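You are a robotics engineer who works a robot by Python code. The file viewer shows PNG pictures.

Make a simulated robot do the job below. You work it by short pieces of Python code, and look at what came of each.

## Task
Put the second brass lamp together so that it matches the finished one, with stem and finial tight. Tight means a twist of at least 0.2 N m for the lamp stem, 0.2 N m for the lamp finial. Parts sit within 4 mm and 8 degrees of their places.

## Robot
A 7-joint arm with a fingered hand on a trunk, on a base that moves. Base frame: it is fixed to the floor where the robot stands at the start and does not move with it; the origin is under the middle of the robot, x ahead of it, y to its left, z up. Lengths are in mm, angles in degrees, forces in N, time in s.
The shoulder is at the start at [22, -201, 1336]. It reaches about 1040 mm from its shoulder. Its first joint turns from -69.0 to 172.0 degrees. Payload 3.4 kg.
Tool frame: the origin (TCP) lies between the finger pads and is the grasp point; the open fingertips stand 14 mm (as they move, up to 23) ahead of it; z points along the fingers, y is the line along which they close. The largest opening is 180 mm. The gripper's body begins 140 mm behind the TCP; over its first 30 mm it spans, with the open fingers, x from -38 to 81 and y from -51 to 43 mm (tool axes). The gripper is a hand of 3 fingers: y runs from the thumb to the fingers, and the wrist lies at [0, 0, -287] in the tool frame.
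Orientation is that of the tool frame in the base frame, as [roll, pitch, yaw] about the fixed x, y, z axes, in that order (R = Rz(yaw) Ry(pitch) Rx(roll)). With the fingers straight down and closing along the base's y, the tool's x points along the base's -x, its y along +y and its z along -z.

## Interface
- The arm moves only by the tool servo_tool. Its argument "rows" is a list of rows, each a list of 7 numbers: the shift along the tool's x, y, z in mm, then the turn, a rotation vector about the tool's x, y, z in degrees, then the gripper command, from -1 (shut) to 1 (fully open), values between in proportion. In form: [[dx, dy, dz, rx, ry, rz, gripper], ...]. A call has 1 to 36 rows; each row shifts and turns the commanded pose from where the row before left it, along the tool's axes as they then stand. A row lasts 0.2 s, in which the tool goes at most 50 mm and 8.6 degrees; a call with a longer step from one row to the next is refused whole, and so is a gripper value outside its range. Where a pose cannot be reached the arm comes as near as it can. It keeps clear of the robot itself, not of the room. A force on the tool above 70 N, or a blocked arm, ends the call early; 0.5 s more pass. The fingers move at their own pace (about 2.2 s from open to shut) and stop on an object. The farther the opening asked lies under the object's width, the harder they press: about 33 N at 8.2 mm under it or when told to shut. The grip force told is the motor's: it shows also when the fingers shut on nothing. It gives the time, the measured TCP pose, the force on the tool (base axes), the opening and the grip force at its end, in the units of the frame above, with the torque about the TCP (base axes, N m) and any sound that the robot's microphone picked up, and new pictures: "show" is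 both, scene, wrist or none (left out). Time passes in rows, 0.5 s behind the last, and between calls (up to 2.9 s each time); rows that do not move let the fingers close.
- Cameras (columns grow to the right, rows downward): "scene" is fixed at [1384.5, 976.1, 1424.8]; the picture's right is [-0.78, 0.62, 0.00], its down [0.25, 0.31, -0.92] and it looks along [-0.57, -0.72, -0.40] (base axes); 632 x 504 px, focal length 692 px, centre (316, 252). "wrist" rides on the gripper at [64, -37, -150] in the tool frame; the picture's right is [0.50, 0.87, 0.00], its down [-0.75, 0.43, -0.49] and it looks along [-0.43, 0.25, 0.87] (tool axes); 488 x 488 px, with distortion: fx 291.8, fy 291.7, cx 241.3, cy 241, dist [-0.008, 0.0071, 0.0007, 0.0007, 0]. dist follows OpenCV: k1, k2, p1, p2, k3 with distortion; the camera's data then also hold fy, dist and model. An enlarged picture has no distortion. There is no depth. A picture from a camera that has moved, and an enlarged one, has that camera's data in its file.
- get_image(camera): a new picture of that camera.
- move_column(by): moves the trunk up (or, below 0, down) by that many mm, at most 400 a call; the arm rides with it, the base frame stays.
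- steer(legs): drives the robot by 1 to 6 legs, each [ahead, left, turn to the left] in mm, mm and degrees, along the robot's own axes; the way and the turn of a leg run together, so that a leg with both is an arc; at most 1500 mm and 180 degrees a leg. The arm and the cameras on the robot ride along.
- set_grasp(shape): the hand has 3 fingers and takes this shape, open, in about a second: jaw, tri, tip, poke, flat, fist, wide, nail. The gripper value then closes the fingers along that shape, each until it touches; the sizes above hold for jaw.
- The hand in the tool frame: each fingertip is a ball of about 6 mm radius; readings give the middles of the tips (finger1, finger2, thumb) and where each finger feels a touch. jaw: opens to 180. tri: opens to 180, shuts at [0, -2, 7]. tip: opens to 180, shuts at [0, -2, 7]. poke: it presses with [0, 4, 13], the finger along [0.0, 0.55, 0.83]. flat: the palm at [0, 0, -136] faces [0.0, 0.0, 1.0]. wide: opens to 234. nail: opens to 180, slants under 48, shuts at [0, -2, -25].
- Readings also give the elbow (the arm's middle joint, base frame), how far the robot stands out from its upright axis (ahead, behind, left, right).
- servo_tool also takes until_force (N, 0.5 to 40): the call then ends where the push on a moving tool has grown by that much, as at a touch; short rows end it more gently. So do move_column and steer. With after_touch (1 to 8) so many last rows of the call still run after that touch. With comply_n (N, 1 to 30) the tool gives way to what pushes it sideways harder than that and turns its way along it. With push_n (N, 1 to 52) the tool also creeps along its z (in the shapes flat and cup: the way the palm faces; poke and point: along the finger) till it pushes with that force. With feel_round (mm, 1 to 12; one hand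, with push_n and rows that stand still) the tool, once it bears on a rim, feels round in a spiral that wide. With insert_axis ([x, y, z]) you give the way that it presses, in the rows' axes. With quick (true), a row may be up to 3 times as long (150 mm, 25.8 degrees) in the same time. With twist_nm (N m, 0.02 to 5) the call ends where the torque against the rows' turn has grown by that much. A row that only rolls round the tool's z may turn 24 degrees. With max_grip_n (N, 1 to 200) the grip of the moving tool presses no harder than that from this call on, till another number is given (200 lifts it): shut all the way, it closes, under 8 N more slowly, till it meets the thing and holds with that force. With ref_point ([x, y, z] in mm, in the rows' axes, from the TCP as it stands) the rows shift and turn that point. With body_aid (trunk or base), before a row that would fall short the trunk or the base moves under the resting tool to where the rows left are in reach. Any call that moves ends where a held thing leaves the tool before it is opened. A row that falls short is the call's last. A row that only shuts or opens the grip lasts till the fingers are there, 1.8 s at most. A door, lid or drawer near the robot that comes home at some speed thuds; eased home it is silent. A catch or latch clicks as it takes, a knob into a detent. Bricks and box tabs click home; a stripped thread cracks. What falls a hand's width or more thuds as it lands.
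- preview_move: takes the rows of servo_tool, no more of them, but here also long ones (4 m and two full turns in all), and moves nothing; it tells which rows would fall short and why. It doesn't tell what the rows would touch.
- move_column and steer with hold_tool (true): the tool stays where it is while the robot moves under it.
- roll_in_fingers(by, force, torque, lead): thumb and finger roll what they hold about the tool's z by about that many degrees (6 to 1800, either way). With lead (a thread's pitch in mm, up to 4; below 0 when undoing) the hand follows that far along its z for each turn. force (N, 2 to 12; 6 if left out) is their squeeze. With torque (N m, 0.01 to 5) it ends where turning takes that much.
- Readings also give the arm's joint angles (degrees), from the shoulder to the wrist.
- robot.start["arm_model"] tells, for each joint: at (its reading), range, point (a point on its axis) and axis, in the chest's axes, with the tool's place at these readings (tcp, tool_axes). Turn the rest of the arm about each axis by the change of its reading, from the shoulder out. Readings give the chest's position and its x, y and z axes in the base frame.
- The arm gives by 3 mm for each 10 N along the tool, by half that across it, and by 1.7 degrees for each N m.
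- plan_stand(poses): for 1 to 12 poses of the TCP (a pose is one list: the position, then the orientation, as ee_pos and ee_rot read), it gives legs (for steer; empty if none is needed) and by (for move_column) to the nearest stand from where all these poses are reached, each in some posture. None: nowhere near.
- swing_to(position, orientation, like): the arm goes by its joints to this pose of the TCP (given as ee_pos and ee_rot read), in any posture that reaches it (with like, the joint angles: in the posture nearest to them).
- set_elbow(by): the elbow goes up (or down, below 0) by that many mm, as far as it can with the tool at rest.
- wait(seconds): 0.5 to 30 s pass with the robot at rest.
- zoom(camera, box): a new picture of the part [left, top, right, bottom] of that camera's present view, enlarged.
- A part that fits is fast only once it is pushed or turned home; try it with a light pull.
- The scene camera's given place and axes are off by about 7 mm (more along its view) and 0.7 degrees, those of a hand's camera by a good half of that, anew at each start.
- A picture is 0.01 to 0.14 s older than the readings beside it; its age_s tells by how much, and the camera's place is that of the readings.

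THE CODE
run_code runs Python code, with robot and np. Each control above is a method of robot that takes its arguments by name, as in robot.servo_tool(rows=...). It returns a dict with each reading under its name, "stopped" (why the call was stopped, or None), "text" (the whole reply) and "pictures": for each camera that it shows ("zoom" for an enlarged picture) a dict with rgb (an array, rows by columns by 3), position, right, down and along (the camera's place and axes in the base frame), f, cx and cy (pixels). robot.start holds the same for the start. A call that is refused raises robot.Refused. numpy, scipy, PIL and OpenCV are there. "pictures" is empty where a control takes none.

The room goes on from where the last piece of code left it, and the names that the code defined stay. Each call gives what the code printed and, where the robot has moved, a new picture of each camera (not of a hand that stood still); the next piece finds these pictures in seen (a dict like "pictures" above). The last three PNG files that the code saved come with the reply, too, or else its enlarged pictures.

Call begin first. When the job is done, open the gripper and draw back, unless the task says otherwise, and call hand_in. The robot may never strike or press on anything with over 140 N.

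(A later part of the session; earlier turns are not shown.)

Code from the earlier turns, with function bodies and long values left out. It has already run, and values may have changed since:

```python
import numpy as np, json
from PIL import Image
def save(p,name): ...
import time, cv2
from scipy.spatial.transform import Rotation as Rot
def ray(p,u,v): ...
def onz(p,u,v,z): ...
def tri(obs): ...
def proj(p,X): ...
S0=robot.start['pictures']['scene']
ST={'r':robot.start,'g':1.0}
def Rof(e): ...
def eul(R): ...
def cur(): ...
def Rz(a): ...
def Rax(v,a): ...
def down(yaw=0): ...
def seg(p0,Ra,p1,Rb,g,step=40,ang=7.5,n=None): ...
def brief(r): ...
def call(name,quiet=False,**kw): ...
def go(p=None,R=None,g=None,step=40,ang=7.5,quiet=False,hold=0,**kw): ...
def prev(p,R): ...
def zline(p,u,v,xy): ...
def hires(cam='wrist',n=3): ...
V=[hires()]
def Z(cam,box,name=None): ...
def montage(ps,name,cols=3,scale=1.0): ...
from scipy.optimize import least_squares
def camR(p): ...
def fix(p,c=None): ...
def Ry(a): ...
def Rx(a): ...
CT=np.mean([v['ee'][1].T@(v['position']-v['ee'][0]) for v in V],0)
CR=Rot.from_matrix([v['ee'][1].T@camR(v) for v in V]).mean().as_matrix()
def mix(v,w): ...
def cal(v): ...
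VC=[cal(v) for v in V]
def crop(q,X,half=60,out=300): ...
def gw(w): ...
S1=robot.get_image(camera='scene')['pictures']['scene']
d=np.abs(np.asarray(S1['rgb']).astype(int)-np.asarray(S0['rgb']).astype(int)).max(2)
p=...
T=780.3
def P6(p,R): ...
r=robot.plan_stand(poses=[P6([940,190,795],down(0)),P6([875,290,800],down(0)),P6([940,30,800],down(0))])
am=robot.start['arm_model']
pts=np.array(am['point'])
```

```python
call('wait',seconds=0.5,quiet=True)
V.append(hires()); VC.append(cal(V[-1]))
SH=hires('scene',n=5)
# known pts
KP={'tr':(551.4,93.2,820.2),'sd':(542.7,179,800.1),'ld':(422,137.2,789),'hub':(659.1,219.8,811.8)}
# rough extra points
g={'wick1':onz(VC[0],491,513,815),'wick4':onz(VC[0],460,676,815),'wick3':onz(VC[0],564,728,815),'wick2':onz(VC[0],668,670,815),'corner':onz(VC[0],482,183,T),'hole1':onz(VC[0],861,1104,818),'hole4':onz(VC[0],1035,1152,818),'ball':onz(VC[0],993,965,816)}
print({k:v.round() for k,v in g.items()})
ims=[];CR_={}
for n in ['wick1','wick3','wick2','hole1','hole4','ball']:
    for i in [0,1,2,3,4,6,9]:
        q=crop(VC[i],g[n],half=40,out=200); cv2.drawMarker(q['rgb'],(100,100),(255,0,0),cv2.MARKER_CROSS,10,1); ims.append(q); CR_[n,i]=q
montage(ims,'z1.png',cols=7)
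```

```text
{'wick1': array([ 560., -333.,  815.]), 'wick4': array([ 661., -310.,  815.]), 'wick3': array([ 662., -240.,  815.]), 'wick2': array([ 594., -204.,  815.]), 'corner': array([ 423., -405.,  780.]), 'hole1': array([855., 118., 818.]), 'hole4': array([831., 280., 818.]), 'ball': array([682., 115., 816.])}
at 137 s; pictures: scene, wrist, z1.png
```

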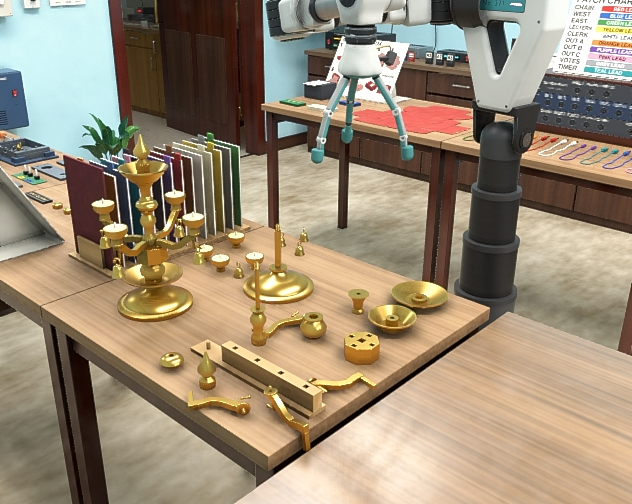

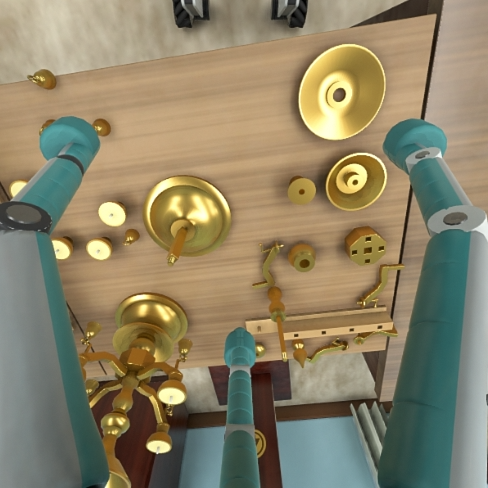

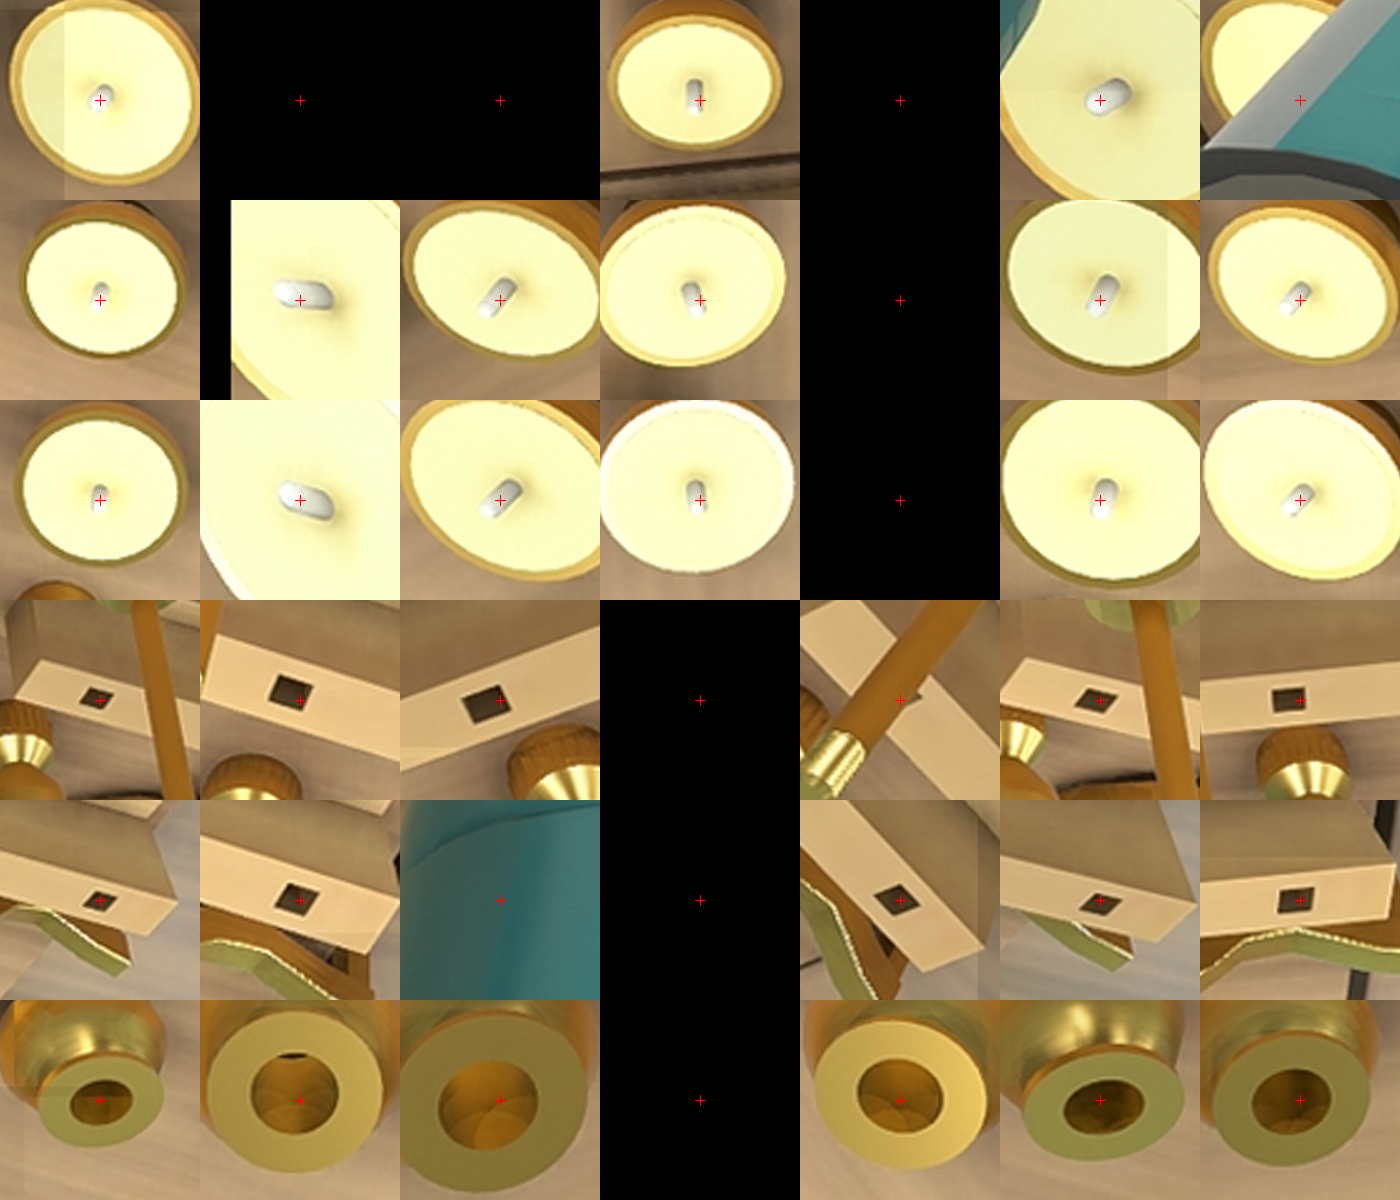

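```python
idx=[0,1,2,3,4,6,9]
pk={'wick1':{0:(98,102),3:(694,110),6:(1096,105)},'wick3':{0:(99,307),1:(285,292),2:(486,311),3:(699,311),6:(1096,309),9:(1288,308)},
'wick2':{0:(100,507),1:(289,494),2:(489,511),3:(698,510),6:(1102,510),9:(1290,510)},
'hole1':{0:(97,698),1:(291,693),2:(487,704),6:(1096,700),9:(1289,699)},'hole4':{0:(100,901),1:(297,899),4:(896,900),6:(1100,904),9:(1296,900)},
'ball':{0:(101,1103),1:(295,1095),2:(488,1105),4:(900,1096),6:(1104,1106),9:(1291,1102)}}
for j,n in enumerate(pk):
    x,e=tri([(CR_[n,i],a-200*idx.index(i),b-200*j) for i,(a,b) in pk[n].items()]); KP[n]=tuple(x); print(n,x.round(1),e)
ims=[];CS={}
for n in KP:
    q=crop(SH,np.array(KP[n]),half=75,out=225); ims.append(q); CS[n]=q
montage(ims,'z1.png',cols=5); print(list(KP))
```

```text
wick1 [ 559.2 -332.3  819.4] [0.41, 0.32, 0.39]
wick3 [ 661.  -240.3  819.8] [0.16, 0.51, 0.18, 0.12, 0.18, 0.5]
wick2 [ 594.  -203.8  819.7] [0.31, 0.46, 0.37, 0.29, 0.53, 0.74]
hole1 [853.  114.7 820.2] [0.06, 0.07, 0.35, 0.05, 0.31]
hole4 [829.8 277.8 820. ] [0.2, 0.04, 0.57, 0.21, 0.51]
ball [680.2 111.9 820.4] [0.16, 0.27, 0.16, 0.17, 0.31, 0.41]
['tr', 'sd', 'ld', 'hub', 'wick1', 'wick3', 'wick2', 'hole1', 'hole4', 'ball']
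at 137 s; pictures: z1.png
```

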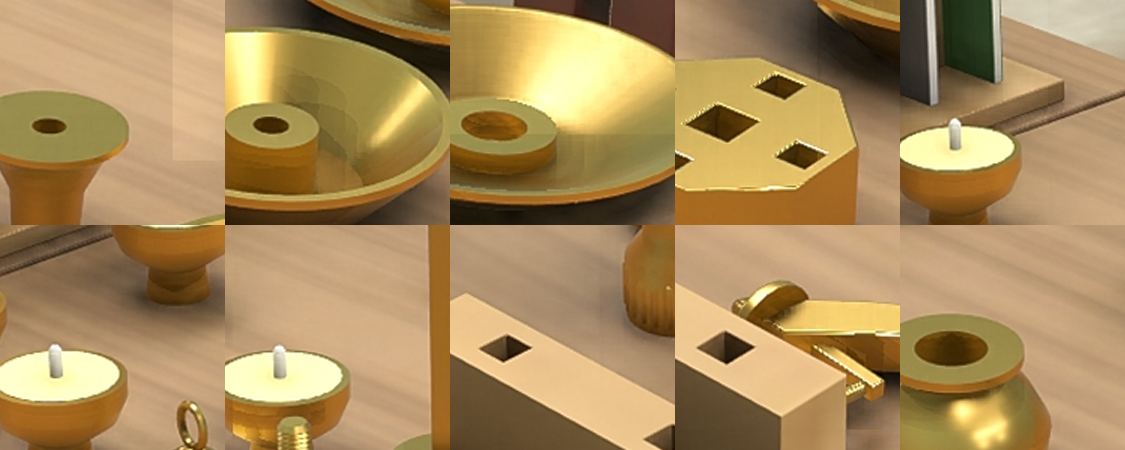

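```python
sp=[(49,126),(268,125),(494,127),(723,123),(954,122),(54,349),(279,349),(507,348),(730,347),(950,349)]
uv=[]
for j,n in enumerate(KP):
    c=proj(SH,KP[n])[0]; a,b=sp[j]; uv.append(c+(np.array([a-225*(j%5),b-225*(j//5)])-112.5)/1.5)
uv=np.array(uv); XX=np.array([KP[n] for n in KP])
s=least_squares(lambda c: np.r_[(proj(fix(SH,c),XX)-uv).ravel(),c[:3]/np.array([7,7,12])],np.zeros(6))
print(s.x.round(2),s.fun.round(1)); SCAL=s.x.copy(); SC=fix(SH,SCAL)
def profile(q,xy,z0,z1,rmax,sc=5):
    # resample the vertical plane through xy that faces the camera
    d=np.array([xy[0],xy[1]])-q['position'][:2]; d/=np.linalg.norm(d); e=np.array([d[1],-d[0],0])
    rr=np.arange(-rmax*sc,rmax*sc)/sc; zz=z1-np.arange(int((z1-z0)*sc))/sc
    G=np.array([xy[0],xy[1],0])+rr[None,:,None]*e+zz[:,None,None]*np.array([0,0,1.])
    m=proj(q,G.reshape(-1,3)).reshape(len(zz),len(rr),2).astype('float32')
    im=cv2.remap(np.asarray(q['rgb']).astype('uint8'),m[...,0],m[...,1],cv2.INTER_CUBIC); ov=im.copy()
    for z in range(int(np.ceil((z0-T)/10))*10,int(z1-T)+1,10):
        y=int(round((z1-T-z)*sc)); cv2.line(ov,(0,y),(im.shape[1],y),(0,0,255),1); cv2.putText(im,str(z),(0,y),0,0.4,(255,255,255),1); cv2.putText(ov,str(z),(0,y),0,0.4,(255,255,255),1)
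    for r_ in range(-int(rmax//10)*10,rmax,10):
        x=int(round((r_+rmax)*sc)); cv2.line(ov,(x,0),(x,im.shape[0]),(255,0,0) if r_==0 else (0,0,255),1)
    return cv2.addWeighted(im,0.6,ov,0.4,0)
# axis positions
def near(q,X): return proj(q,X)[0]
print(proj(SC,[855,-185,1130])/5)
f1=tri([(SC,140.6*5,134.7*5),(VC[8],(731-586)*2.5,497*2.5)]); print(f1)
st=tri([(SC,256.6*5,261.5*5),(VC[0],899,1174),(VC[8],(927-586)*2.5,343*2.5)]); print(st)
fi=tri([(SC,205.5*5,351*5),(VC[0],835,1183)]); print(fi)
```

```text
[ -3.72  -4.53 -11.    -0.03   0.81  -0.19] [-0.5 -0.1  1.5  0.1 -0.9 -0.6  0.1  0.7 -0.4  0.8  0.4 -0.6 -0.4 -0.1
  0.  -0.2 -1.  -0.2  1.2  0.3 -0.5 -0.6 -0.9]
[[137.34910356 133.76826033]]
(array([ 849.69724974, -183.21004888, 1127.5480415 ]), [0.29, 0.29])
(array([773.90056037,  69.717841  , 942.17779736]), [0.58, 0.52, 0.48])
(array([918.55407248, 130.76992216, 846.43676906]), [0.74, 0.74])
at 137 s; pictures: none, as the robot has not moved
```

```python
LA=(849.7,-183.2)
a=profile(SC,LA,T-20,T+355,130,sc=3.2); Image.fromarray(a).save('z1.png')
bz=tri([(SC,278.3*5,226.5*5),(VC[9],171.5*3,262*3)]); print(bz)
ims=[profile(SC,(773.9,69.7),T-10,T+170,30),profile(SC,bz[0][:2],T-10,T+170,75)]
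Image.fromarray(np.hstack(ims)).save('z2.png')
bd=onz(SC,171.3*5,355.3*5,T+18); print(bd)
ims=[profile(SC,xy,T-10,T+70,r) for xy,r in [(KP['ld'][:2],65),(KP['sd'][:2],50),(KP['ball'][:2],30)]]
ims2=[profile(SC,xy,T-10,T+70,r) for xy,r in [(KP['hub'][:2],35),(KP['tr'][:2],25),((918.5,130.8),20),(bd[:2],25),(KP['wick3'][:2],40)]]
Image.fromarray(np.vstack([np.hstack(ims),np.hstack(ims2)])).save('z3.png')
```

```text
(array([611.81057317, -88.05551728, 920.8335353 ]), [0.23, 0.23])
[933.1698995   35.90898847 798.3       ]
at 137 s; pictures: z1.png, z2.png, z3.png
```

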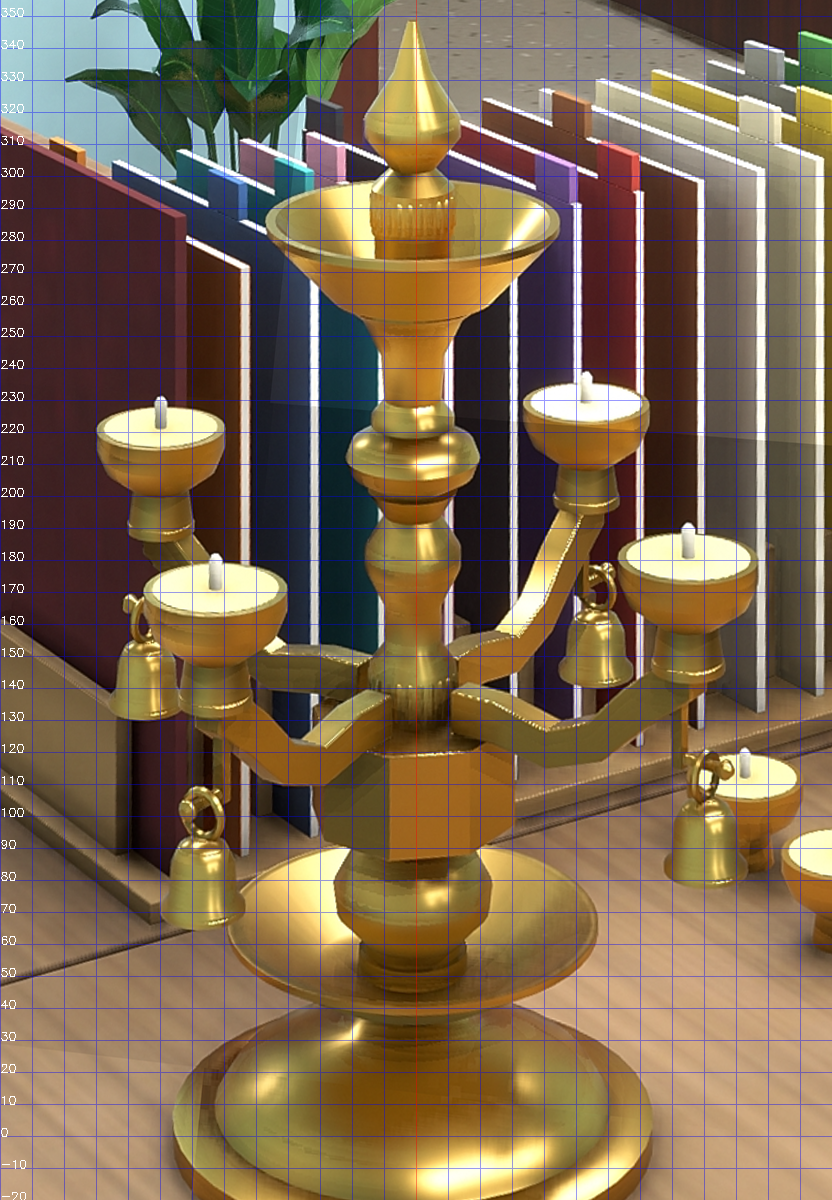

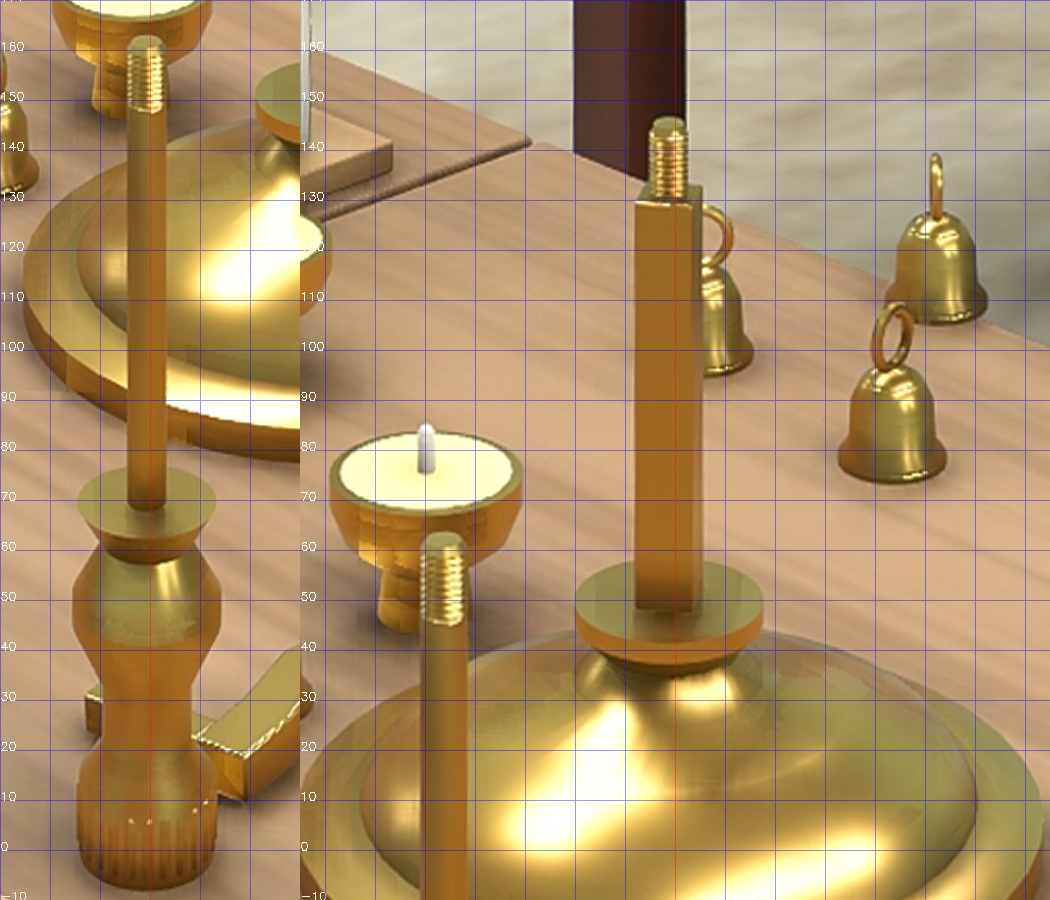

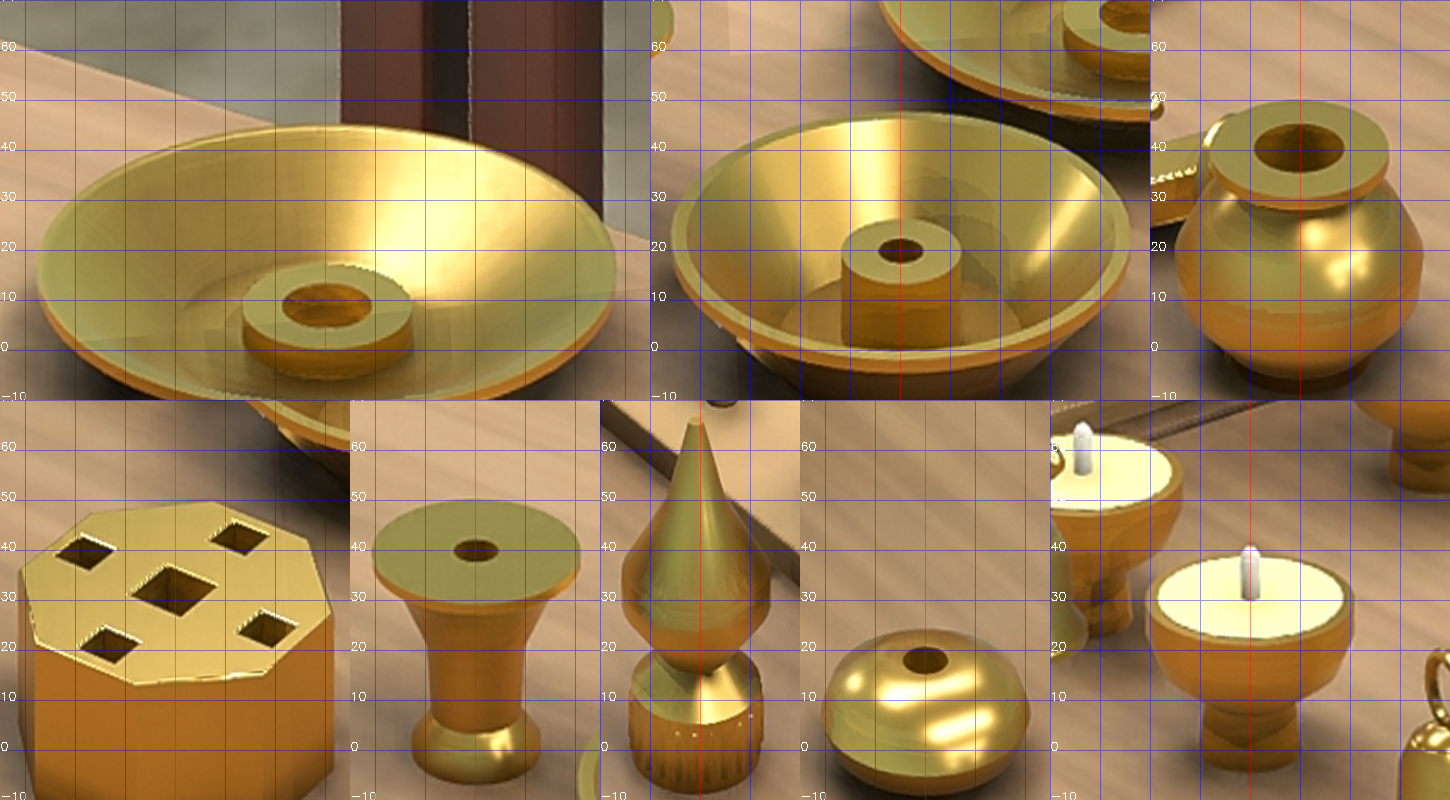

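```python
from scipy.ndimage import map_coordinates, gaussian_filter
def look(X,half=40,cam='wrist',settle=False):
    # zoomed, calibrated picture around 3D point X, half-size in mm
    if cam=='wrist':
        p,R=cur(); M=R@CR; q=fix(dict(position=p+R@CT,right=M[:,0],down=M[:,1],along=M[:,2],f=291.8,cx=241.3,cy=241)); W=H=488
    else: q=fix(S0,SCAL); W,H=632,504
    u,v=proj(q,X)[0]; d=np.dot(np.array(X)-q['position'],q['along']); h=half*q['f']/d
    hw=min(h*W/H,W/2); hh=hw*H/W
    u=np.clip(u,hw,W-hw); v=np.clip(v,hh,H-hh)
    z=Z(cam,[u-hw,v-hh,u+hw,v+hh])
    return cal(z) if cam=='wrist' else fix(z,SCAL)
def circ(c,r,n=120,ax=None):
    a=np.linspace(0,2*np.pi,n,endpoint=False); E=np.eye(3) if ax is None else ax
    return np.array(c,float)+r*(np.cos(a)[:,None]*E[:,0]+np.sin(a)[:,None]*E[:,1])
def edges(q,pts,nrm,w):
    im=np.asarray(q['rgb']).astype(float); s=np.arange(-w,w+0.01,0.5)
    G=pts[:,None,:]+s[None,:,None]*nrm[:,None,:]
    v=np.stack([map_coordinates(gaussian_filter(im[...,k],0.8),[G[...,1],G[...,0]],order=1,mode='nearest') for k in range(3)],-1)
    g=np.linalg.norm(v[:,2:]-v[:,:-2],axis=-1); g=g*(1-0.3*(s[1:-1]/w)**2); j=g.argmax(1)
    teal=(v[...,1]>v[...,0]*1.15).any(1)
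    ok=(g.max(1)>4)&~teal&(G[...,0].min(1)>0)&(G[...,1].min(1)>0)&(G[...,0].max(1)<im.shape[1])&(G[...,1].max(1)<im.shape[0])
    return pts+s[1:-1][j][:,None]*nrm,ok
def fitcirc(q,c,r,w=(3,1.5,0.8),freeR=True):
    c=np.array(c,float); sc=q['f']/np.dot(c-q['position'],q['along'])
    for wi in w:
        P_=proj(q,circ(c,r)); t=np.roll(P_,-1,0)-np.roll(P_,1,0); n=np.stack([t[:,1],-t[:,0]],1); n/=np.linalg.norm(n,axis=1)[:,None]
        e,ok=edges(q,P_,n,max(2,wi*sc)); X=np.array([onz(q,*a,c[2]) for a in e[ok]])[:,:2]
        f=lambda x: np.linalg.norm(X-x[:2],axis=1)-(x[2] if freeR else r)
        s=least_squares(f,[c[0],c[1],r],loss='cauchy',f_scale=0.25*wi/1.5+0.05); c[:2]=s.x[:2]
        if freeR: r=s.x[2]
    return c.round(2),round(r,2),int((np.abs(s.fun)<0.3).sum())
def draw(q,*polys,pts=(),col=(255,0,0),closed=True):
    im=np.ascontiguousarray(np.asarray(q['rgb']).astype('uint8')).copy()
    for P_ in polys: cv2.polylines(im,[np.round(proj(q,P_)*16).astype(np.int32)],closed,col,1,cv2.LINE_AA,4)
    for X in pts: cv2.drawMarker(im,tuple(int(round(a)) for a in proj(q,X)[0]),(0,0,255),cv2.MARKER_CROSS,10,1)
    q=dict(q); q['rgb']=im; return q
def sq(c,a,yaw):
    return np.array(c,float)+np.array([[1,1,0],[-1,1,0],[-1,-1,0],[1,-1,0]])*a/2@Rz(yaw).T
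def settle(t=0.6): return call('wait',seconds=t,quiet=True)
go([612,-88,1000],down(-30)); settle()
q=look([611,-88,T+50],85); c=fitcirc(q,[611,-88,T+6],75); print(c)
q2=look([611,-88,T+100],30); c2=fitcirc(q2,[611,-88,T+50],19); print(c2)
q3=look([611,-88,T+135],14)
montage([draw(q,circ(*c[:2])),draw(q2,circ(*c2[:2])),q3],'z1.png')
```

```text
t 138.4 pos [611.9, -87.6, 998.2] rot [179.8, -0.3, 150.0] F [0.8, -0.5, -0.2] T [0.02, -0.01, -0.01] w 179.9 gf 0.0   
(array([613.89, -89.35, 786.3 ]), np.float64(75.14), 120)
(array([612.98, -89.19, 830.3 ]), np.float64(19.09), 100)
at 139 s; pictures: scene, wrist, z1.png
```

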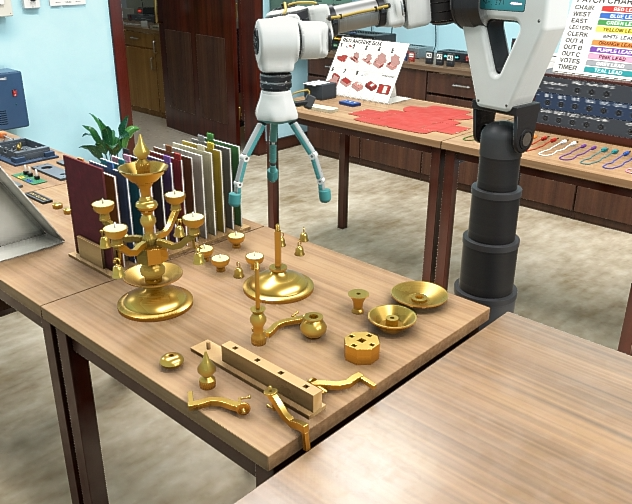

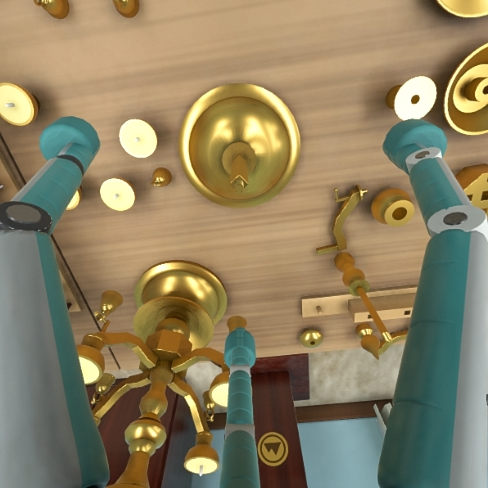

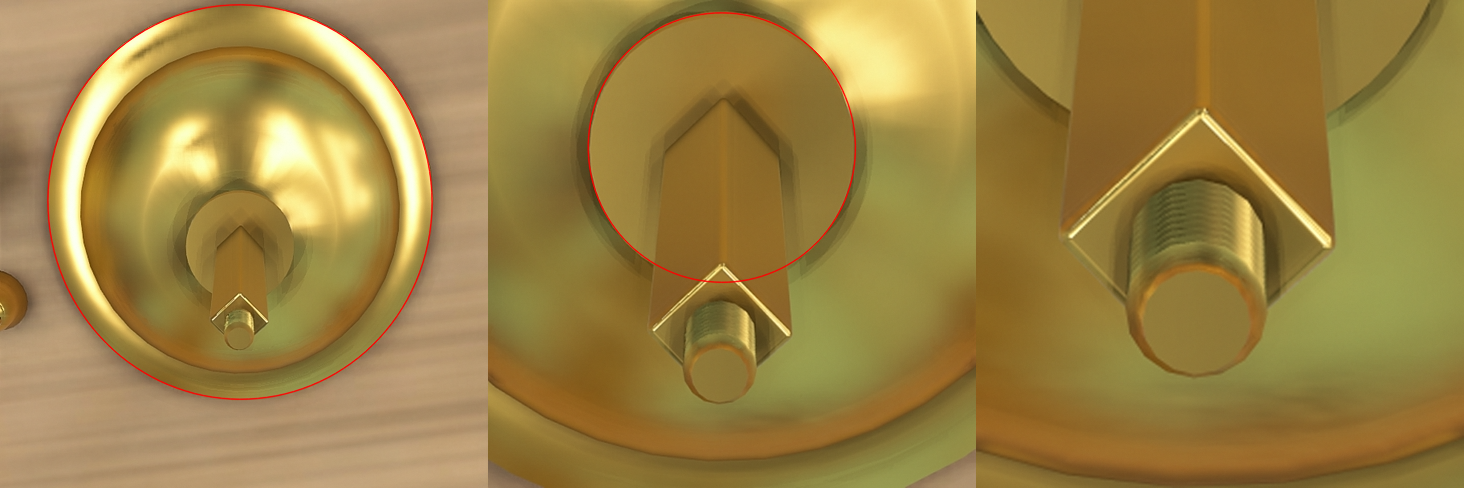

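```python
def sqyaw(q,pix,z):
    X=np.array([onz(q,*a,z) for a in pix]); d=np.diff(X,axis=0); L=np.linalg.norm(d,axis=1); a=np.degrees(np.arctan2(d[:,1],d[:,0]))
    return X.round(1),L.round(1),((a+45)%90-45).round(1)
print(sqyaw(q3,[(85,236),(227,105),(360,246)],T+131))
qq=crop(VC[4],[521.7,-57.1,T+131],half=30,out=400); montage([qq],'z1.png',cols=1)
for xy in [(525,-45)]:
  for psi in [-90,0,90]:
    zt=Rz(psi)@np.array([1.,0,0]); yt=np.array([0,0,1.]); Rh=np.stack([np.cross(yt,zt),yt,zt],1)
    p=np.array([*xy,T+140])+Rz(psi+90)@np.array([50,0,0])
    print(psi,robot.plan_stand(poses=[P6(p,Rh),P6(p+[0,0,60],Rh)])['text'])
```

```text
(array([[613. , -97. , 911.3],
       [605.2, -88.7, 911.3],
       [613.5, -80.9, 911.3]]), array([11.4, 11.4]), array([43.4, 43.1]))
-90 legs: [[75.0, 150.0, 0.0]]
by: -200.0
0 legs: []
by: 0.0
90 legs: []
by: -100.0
at 139 s; pictures: scene, wrist, z1.png
```

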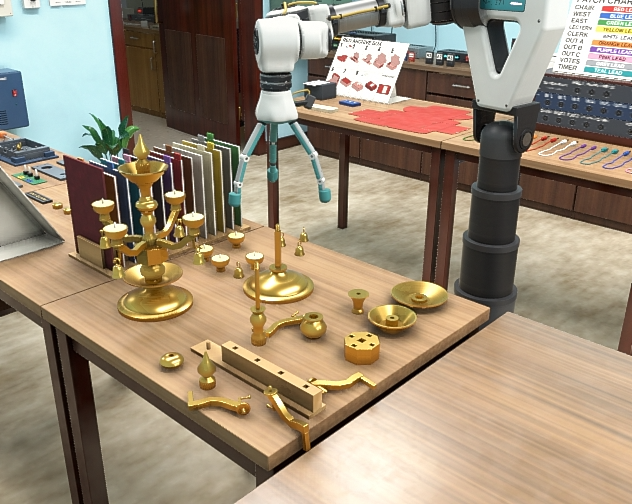

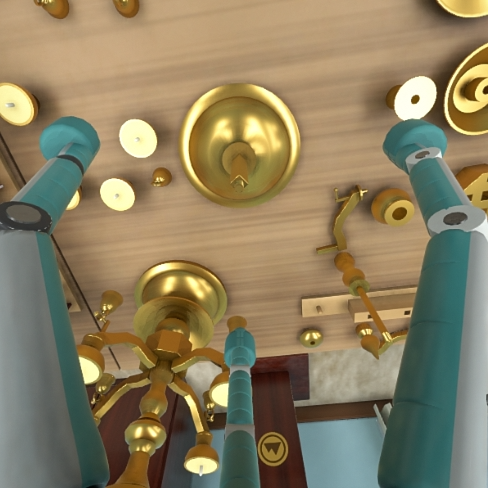

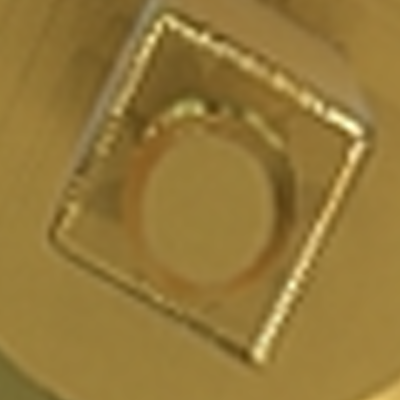

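```python
print(sqyaw(qq,[(165,17),(365,135),(258,360),(50,235),(165,17)],T+131))
def info():
    r=ST['r']; print('tips',r['fingertips'],'touch',r.get('touch'),'w',r['width'],'gf',r['grasp_force'],'J',r['joint angles'],'elbow',r['elbow'])
B=np.array([613.0,-89.0])
go([*B,960],down(-30),g=gw(65),hold=5)
go([*B,T+46.5+7],step=5,until_force=5); settle()
p,R=cur(); go([*B,T+46.5+7],down(-30),quiet=True)
r=go(g=-1,hold=3,max_grip_n=30); info()
r=call('wait',seconds=1); F0=np.array(r['contact_force'])
a=look([*B,T+55],60,'scene'); save(a,'z1.png')
```

```text
(array([[520.6, -64.9, 911.3],
       [513.4, -57.1, 911.3],
       [521.4, -49.6, 911.3],
       [528.9, -58.1, 911.3],
       [520.6, -64.9, 911.3]]), array([10.6, 10.9, 11.3, 10.7]), array([42.6, 43.1, 41.7, 39.7]))
t 140.7 pos [611.5, -91.9, 961.1] rot [179.9, 0.0, 149.9] F [-0.7, 0.7, 0.3] T [0.0, 0.01, 0.05] w 72.8 gf 0.1   
t 146.4 pos [614.2, -86.7, 832.6] rot [179.9, -0.1, 149.9] F [0.2, -0.9, -0.9] T [0.0, 0.0, 0.01] w 64.0 gf 0.1   
t 149.6 pos [613.8, -89.8, 830.6] rot [179.8, -0.3, 150.4] F [-0.8, -1.4, -4.3] T [0.26, -0.12, 0.04] w 29.3 gf 30.3   
tips [[16.7, 8.6, 6.9], [-14.7, 8.5, 7.2], [0.1, -18.9, 5.3]] touch [[15.2, 9.5, 8.7], [-13.7, 9.2, 7.4], [0.3, -16.7, 2.3]] w 29.3 gf 30.3 J [67.0, 25.9, -88.3, 84.6, 69.7, -79.7, -0.2] elbow [352.9, -342.1, 1194.7]
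t 150.6 pos [613.8, -89.5, 830.6] rot [179.8, -0.3, 150.4] F [0.4, -0.5, -4.6] T [0.28, -0.14, 0.03] w 29.3 gf 29.9
at 151 s; pictures: scene, wrist, z1.png
```

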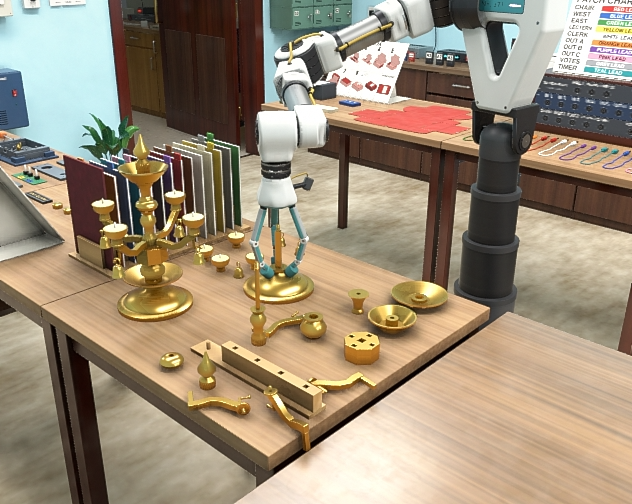

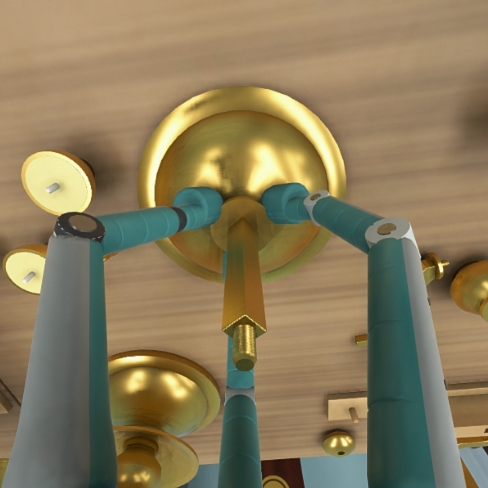

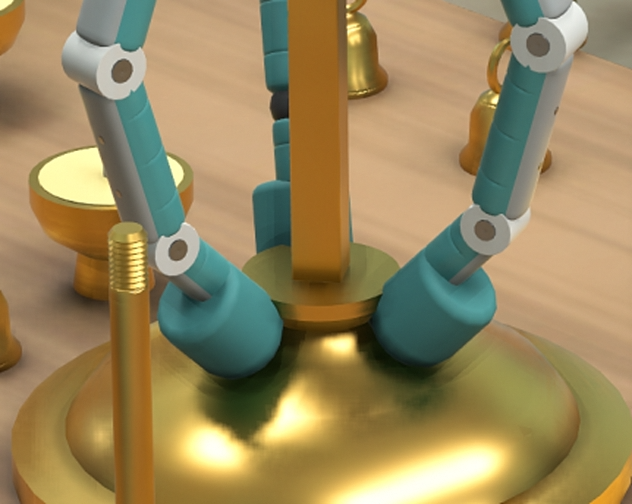

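```python
ST['cmd']=[np.array([613.3,-89.2,832.6]),down(-30)]
def cmd(): return ST['cmd'][0].copy(),ST['cmd'][1].copy()
def resync(): ST['cmd']=list(cur())
def rows_do(rows,quiet=False,alpha=0.2,**kw):
    p,R=cmd(); path=[(p,R)]
    for w in rows:
        p=p+R@np.array(w[:3]); R=R@Rot.from_rotvec(np.radians(w[3:6])).as_matrix(); path.append((p,R))
    r=call('servo_tool',quiet=quiet,rows=rows,**kw); ST['g']=rows[-1][6]
    pm,Rm=cur(); F=np.linalg.norm(r['contact_force'])
    if r['stopped']:
        if quiet: brief(r)
        best=None
        for (a,Ra),(b,Rb) in zip(path[:-1],path[1:]):
            for t in np.linspace(0,1,41):
                x=a+t*(b-a); Rx_=Ra@Rot.from_rotvec(t*Rot.from_matrix(Ra.T@Rb).as_rotvec()).as_matrix()
                e=np.linalg.norm(x-pm)**2+(4*np.degrees(Rot.from_matrix(Rx_.T@Rm).magnitude()))**2
                if best is None or e<best[0]: best=(e,x,Rx_)
        p,R=best[1:]
        if best[0]>36: p,R=pm,Rm
    elif any(k in kw for k in('push_n','comply_n','feel_round')): p,R=pm,Rm
    elif np.linalg.norm(pm-p)>8: print('!! off by',(pm-p).round(1)); p,R=(pm,Rm) if F<8 else (p,R)
    elif F<3 and np.linalg.norm(p-path[0][0])>2:
        p=p+alpha*(pm-p); R=R@Rot.from_rotvec(alpha*Rot.from_matrix(R.T@Rm).as_rotvec()).as_matrix()
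    ST['cmd']=[p,R]; return r
def go(p=None,R=None,g=None,step=40,ang=7.5,quiet=False,hold=0,**kw):
    p0,Ra=cmd()
    p=p0 if p is None else np.array(p,float); R=Ra if R is None else R
    if g is None: g=ST['g']
    rows=seg(p0,Ra,p,R,g,step,ang)+[[0,0,0,0,0,0,float(g)]]*hold
    while rows:
        r=rows_do(rows[:36],quiet=quiet or len(rows)>36,**kw); rows=rows[36:]
        if r['stopped']: break
    return r
def rel(d,**kw): return go(cmd()[0]+np.array(d,float),**kw)
r=rel([0,0,12],step=3,hold=3); r=call('wait',seconds=1); info()
a=look([*B,T+35],90,'scene'); save(a,'z1.png')
```

```text
t 153.5 pos [612.2, -89.5, 845.8] rot [-179.7, -0.2, 150.4] F [0.2, 0.1, -16.1] T [-0.02, -0.04, 0.0] w 28.9 gf 30.3   
t 154.5 pos [612.2, -89.5, 845.7] rot [-179.7, -0.2, 150.4] F [-0.4, 0.6, -16.3] T [0.0, -0.01, 0.03] w 28.0 gf 30.5   
tips [[17.0, 10.5, 7.6], [-15.1, 9.4, 7.4], [0.5, -16.9, 4.6]] touch [[15.1, 9.0, 6.7], [-13.3, 9.3, 7.0], [-0.5, -14.1, 4.4]] w 28.0 gf 30.5 J [68.0, 26.3, -87.7, 86.1, 70.3, -81.4, 0.5] elbow [354.1, -341.5, 1204.8]
at 154 s; pictures: scene, wrist, z1.png
```

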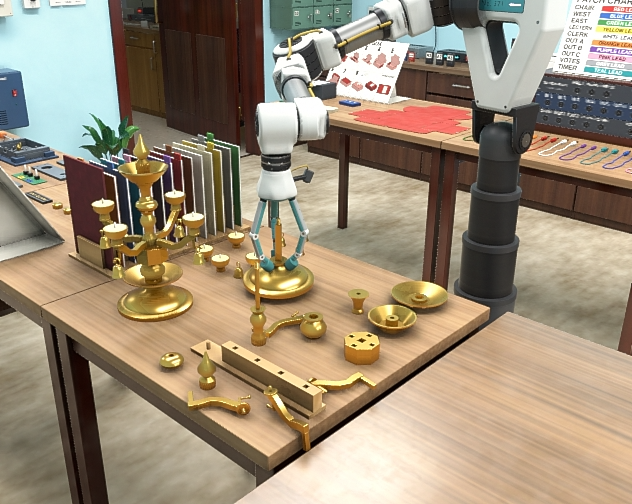

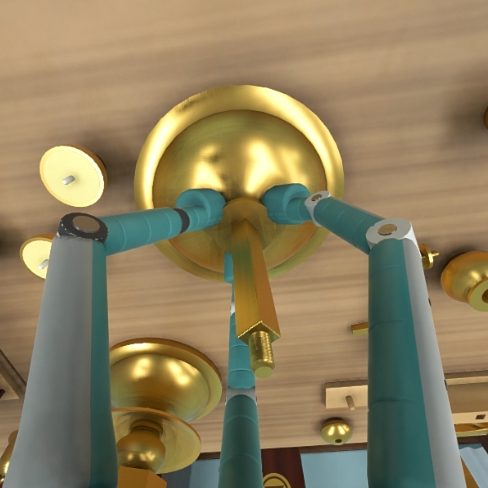

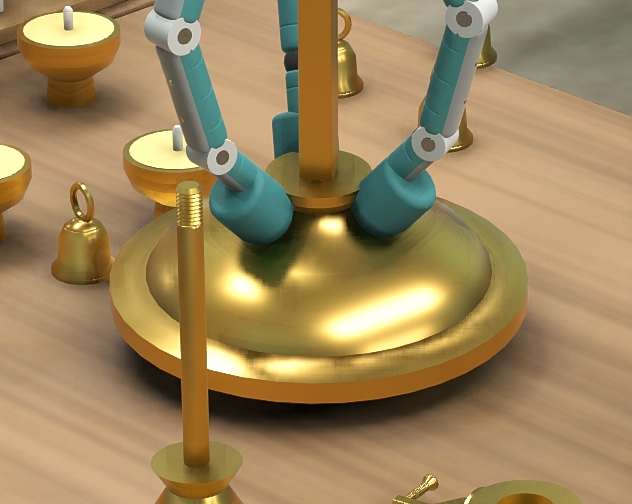

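```python
p,R=cmd()
r=go([530,-42,p[2]],down(-57),step=8,ang=2.5,hold=2)
r=rel([0,0,-11],step=1.5,hold=2); r=call('wait',seconds=0.6)
r=rel([0,0,-2],step=1,hold=2); info()
```

```text
t 157.4 pos [531.1, -42.0, 845.7] rot [-179.8, -0.2, 123.3] F [0.1, 0.0, -16.1] T [0.04, -0.02, 0.01] w 28.4 gf 30.4   
t 159.5 pos [527.2, -42.0, 835.3] rot [-179.9, 0.1, 123.3] F [-0.1, -0.7, -16.3] T [-0.01, -0.04, 0.01] w 26.4 gf 30.2   
t 160.1 pos [527.2, -41.9, 835.3] rot [-179.9, 0.1, 123.3] F [0.6, -0.1, -16.0] T [0.02, -0.01, -0.01] w 26.2 gf 30.4   
t 161.1 pos [529.9, -41.3, 834.0] rot [-179.9, 0.1, 123.3] F [-0.5, -0.6, -15.7] T [0.0, -0.03, 0.03] w 26.3 gf 30.4   
tips [[17.3, 11.3, 7.3], [-15.1, 9.4, 7.4], [0.3, -16.9, 5.0]] touch [[14.9, 9.1, 6.8], [-12.6, 8.7, 6.8], [0.0, -14.9, 3.5]] w 26.3 gf 30.4 J [62.3, 27.5, -87.4, 100.9, 63.3, -84.9, 40.7] elbow [334.2, -351.3, 1172.9]
at 161 s; pictures: scene, wrist
```

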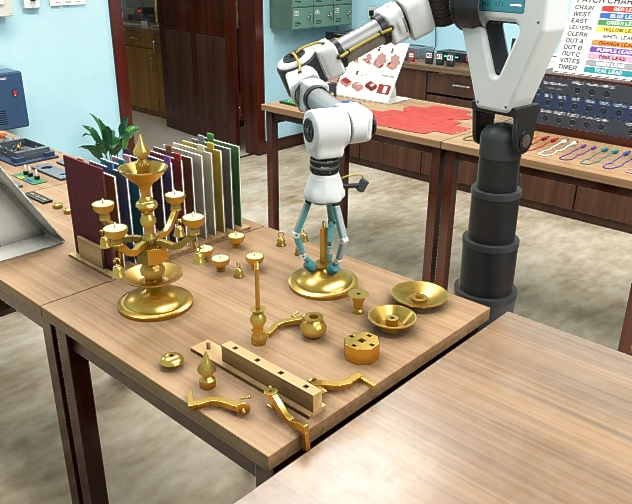

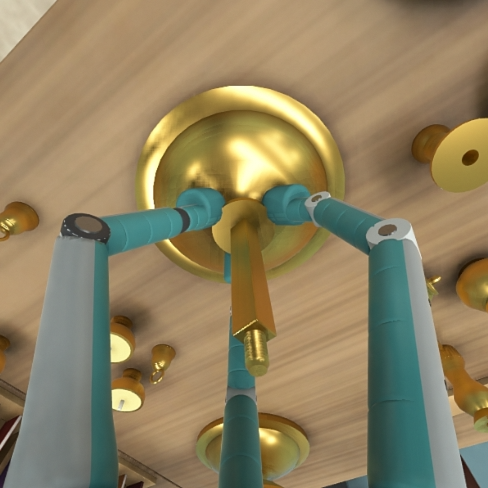

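```python
for i in range(8):
    r=rel([0,0,-1.5],step=1,hold=2)
    if r['contact_force'][2]>-3: break
if r['contact_force'][2]>-3:
    r=go(g=gw(70),hold=2); r=rel([0,0,150],step=10,until_force=6); go(g=1,hold=2); settle()
    q2=look([530,-42,T+90],30); c2=fitcirc(q2,[530,-42,T+50],19); print(c2)
    q3=look([530,-42,T+135],14)
    montage([draw(q2,circ(*c2[:2])),q3],'z1.png',cols=2)
```

```text
t 162.0 pos [528.6, -41.6, 832.5] rot [-180.0, 0.1, 123.4] F [-0.6, -0.5, -14.4] T [0.05, -0.12, 0.0] w 26.4 gf 30.1   
t 162.9 pos [530.2, -42.4, 830.9] rot [-180.0, 0.0, 123.4] F [-0.1, -0.2, -13.7] T [0.04, -0.1, 0.02] w 26.2 gf 29.9   
t 163.8 pos [528.3, -42.5, 830.1] rot [180.0, 0.1, 123.4] F [0.5, 1.2, -12.6] T [0.16, -0.17, 0.01] w 25.7 gf 30.0   
t 164.7 pos [529.4, -43.5, 829.5] rot [180.0, 0.1, 123.4] F [0.1, -1.7, -11.8] T [0.14, -0.2, 0.04] w 25.7 gf 30.2   
t 165.6 pos [529.5, -43.5, 829.4] rot [179.9, 0.1, 123.4] F [-1.9, 0.8, -8.7] T [0.13, -0.21, 0.0] w 26.3 gf 30.1   
t 166.5 pos [529.5, -43.4, 829.3] rot [179.9, 0.2, 123.4] F [-0.5, -0.8, -6.2] T [0.11, -0.28, 0.01] w 26.2 gf 29.7   
t 167.6 pos [529.7, -43.4, 829.1] rot [179.6, 0.0, 123.3] F [-1.0, -0.2, -0.9] T [0.17, -0.25, -0.01] w 26.6 gf 30.1   
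!! off by [-0.3 -1.4  8. ]
t 170.9 pos [529.0, -43.4, 828.0] rot [179.9, -0.2, 123.4] F [0.0, 0.7, 0.0] T [0.02, 0.0, -0.01] w 70.2 gf 0.2   
t 177.3 pos [531.5, -40.8, 973.0] rot [179.9, -0.2, 123.4] F [-0.8, -0.4, 0.8] T [0.01, -0.01, 0.0] w 70.2 gf 0.1   
t 179.3 pos [531.6, -40.8, 973.0] rot [179.9, -0.2, 123.4] F [-0.1, -0.3, 0.3] T [-0.02, -0.01, 0.0] w 179.9 gf 0.0   
(array([527.95, -40.54, 830.3 ]), np.float64(19.07), 87)
at 180 s; pictures: scene, wrist, z1.png
```

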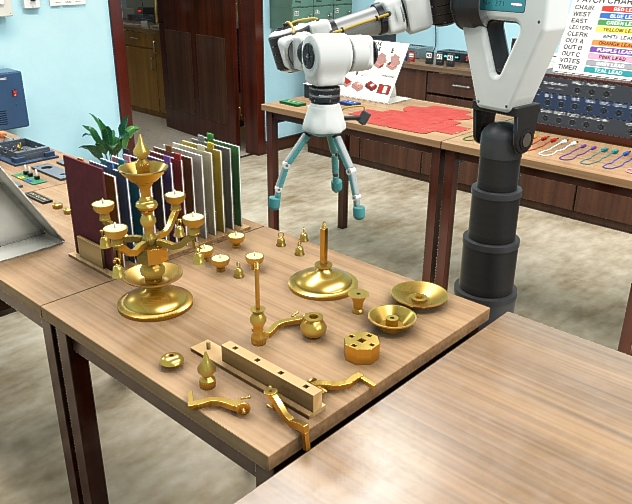

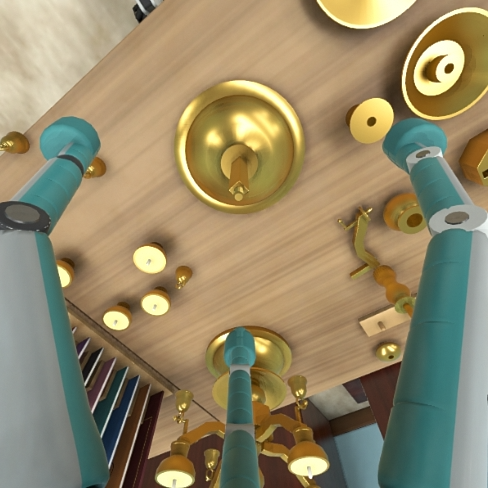

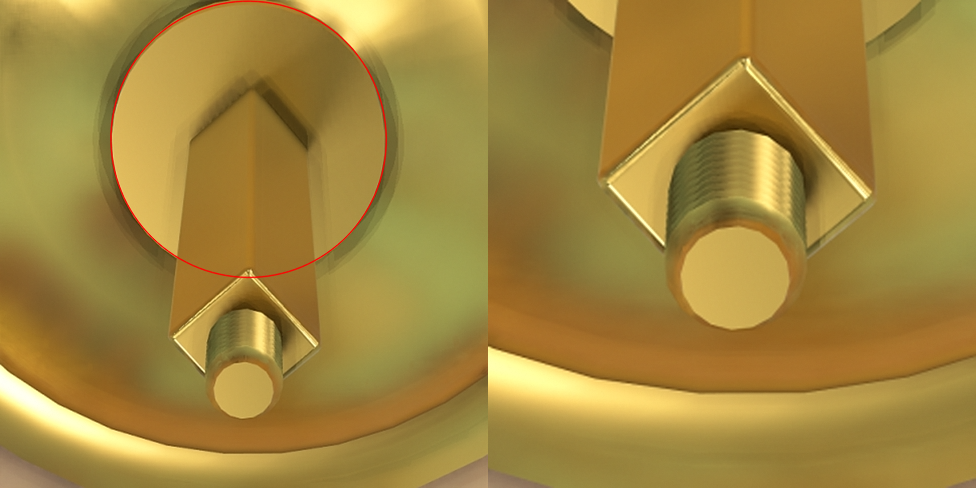

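```python
print(sqyaw(q3,[(600-488,182),(745-488,57),(876-488,198)],T+131))
def rows_do(rows,quiet=False,alpha=0.25,**kw):
    p,R=cmd(); path=[(p,R)]
    for w in rows:
        p=p+R@np.array(w[:3]); R=R@Rot.from_rotvec(np.radians(w[3:6])).as_matrix(); path.append((p,R))
    r=call('servo_tool',quiet=quiet,rows=rows,**kw); ST['g']=rows[-1][6]
    pm,Rm=cur(); F=np.linalg.norm(r['contact_force'])
    if r['stopped']:
        if quiet: brief(r)
        best=None
        for (a,Ra),(b,Rb) in zip(path[:-1],path[1:]):
            for t in np.linspace(0,1,41):
                x=a+t*(b-a); Rx_=Ra@Rot.from_rotvec(t*Rot.from_matrix(Ra.T@Rb).as_rotvec()).as_matrix()
                e=np.linalg.norm(x-pm)**2+(4*np.degrees(Rot.from_matrix(Rx_.T@Rm).magnitude()))**2
                if best is None or e<best[0]: best=(e,x,Rx_)
        p,R=best[1:]
        if best[0]>36: p,R=pm,Rm
    elif any(k in kw for k in('push_n','comply_n','feel_round')): p,R=pm,Rm
    elif np.linalg.norm(pm-p)>6: print('!! off by',(pm-p).round(1))
    elif alpha and F<3.5 and np.linalg.norm(p-path[0][0])>4:
        p=p+alpha*(pm-p); R=R@Rot.from_rotvec(alpha*Rot.from_matrix(R.T@Rm).as_rotvec()).as_matrix()
    ST['cmd']=[p,R]; return r
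def drive(x,y,h):
    a=np.array(ST['r']['robot x, y, heading']); d=Rz(-a[2])@np.array([x-a[0],y-a[1],0]); dh=h-a[2]
    legs=[]
    if np.linalg.norm(d)>3: legs.append([float(d[0]),float(d[1]),0])
    if abs(dh)>1: legs.append([0,0,float(dh)])
    r=call('steer',legs=legs); settle(); resync(); print(ST['r']['robot x, y, heading']); return r
resync()
go([450,-120,1060],down(-45))
drive(80,80,15)
go([520,110,1000],down(-30)); settle()
ims=[]
for n,rr in [('tr',21),('ball',18),('ld',17),('sd',12)]:
    q=look(KP[n],30); c=fitcirc(q,KP[n],rr); print(n,c,(c[0]-KP[n]).round(1)); ims.append(draw(q,circ(*c[:2])))
montage(ims,'z1.png',cols=4,scale=0.6)
```

```text
(array([[524.4, -47.7, 911.3],
       [521.4, -36.8, 911.3],
       [532.3, -33.7, 911.3]]), array([11.2, 11.3]), array([15.2, 15.9]))
t 181.3 pos [450.3, -119.9, 1060.9] rot [180.0, 0.3, 134.8] F [0.0, 0.8, -0.7] T [-0.04, 0.01, -0.01] w 179.9 gf 0.1   
t 185.3 pos [492.7, -77.6, 1061.7] rot [-179.9, 0.3, 134.7] F [0.8, -0.4, -0.1] T [-0.03, 0.0, 0.01] w 179.9 gf 0.0 STOP: stopped in leg 1: the robot was blocked (the scanner: something stands in the base's way); the commanded pose is now the measured one 
[43.3, 41.8, -0.3]
t 187.5 pos [519.0, 110.1, 1000.2] rot [-180.0, -0.2, 150.0] F [-0.6, 0.3, -0.7] T [0.0, -0.01, 0.05] w 179.9 gf 0.0   
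tr (array([551.78,  93.08, 820.2 ]), np.float64(20.93), 104) [ 0.4 -0.1  0. ]
ball (array([680.24, 111.49, 820.39]), np.float64(18.53), 88) [ 0.  -0.4 -0. ]
ld (array([422.41, 137.02, 789.  ]), np.float64(16.96), 120) [ 0.4 -0.2  0. ]
sd (array([543.09, 178.81, 800.1 ]), np.float64(11.98), 120) [ 0.4 -0.2  0. ]
at 188 s; pictures: scene, wrist, z1.png
```

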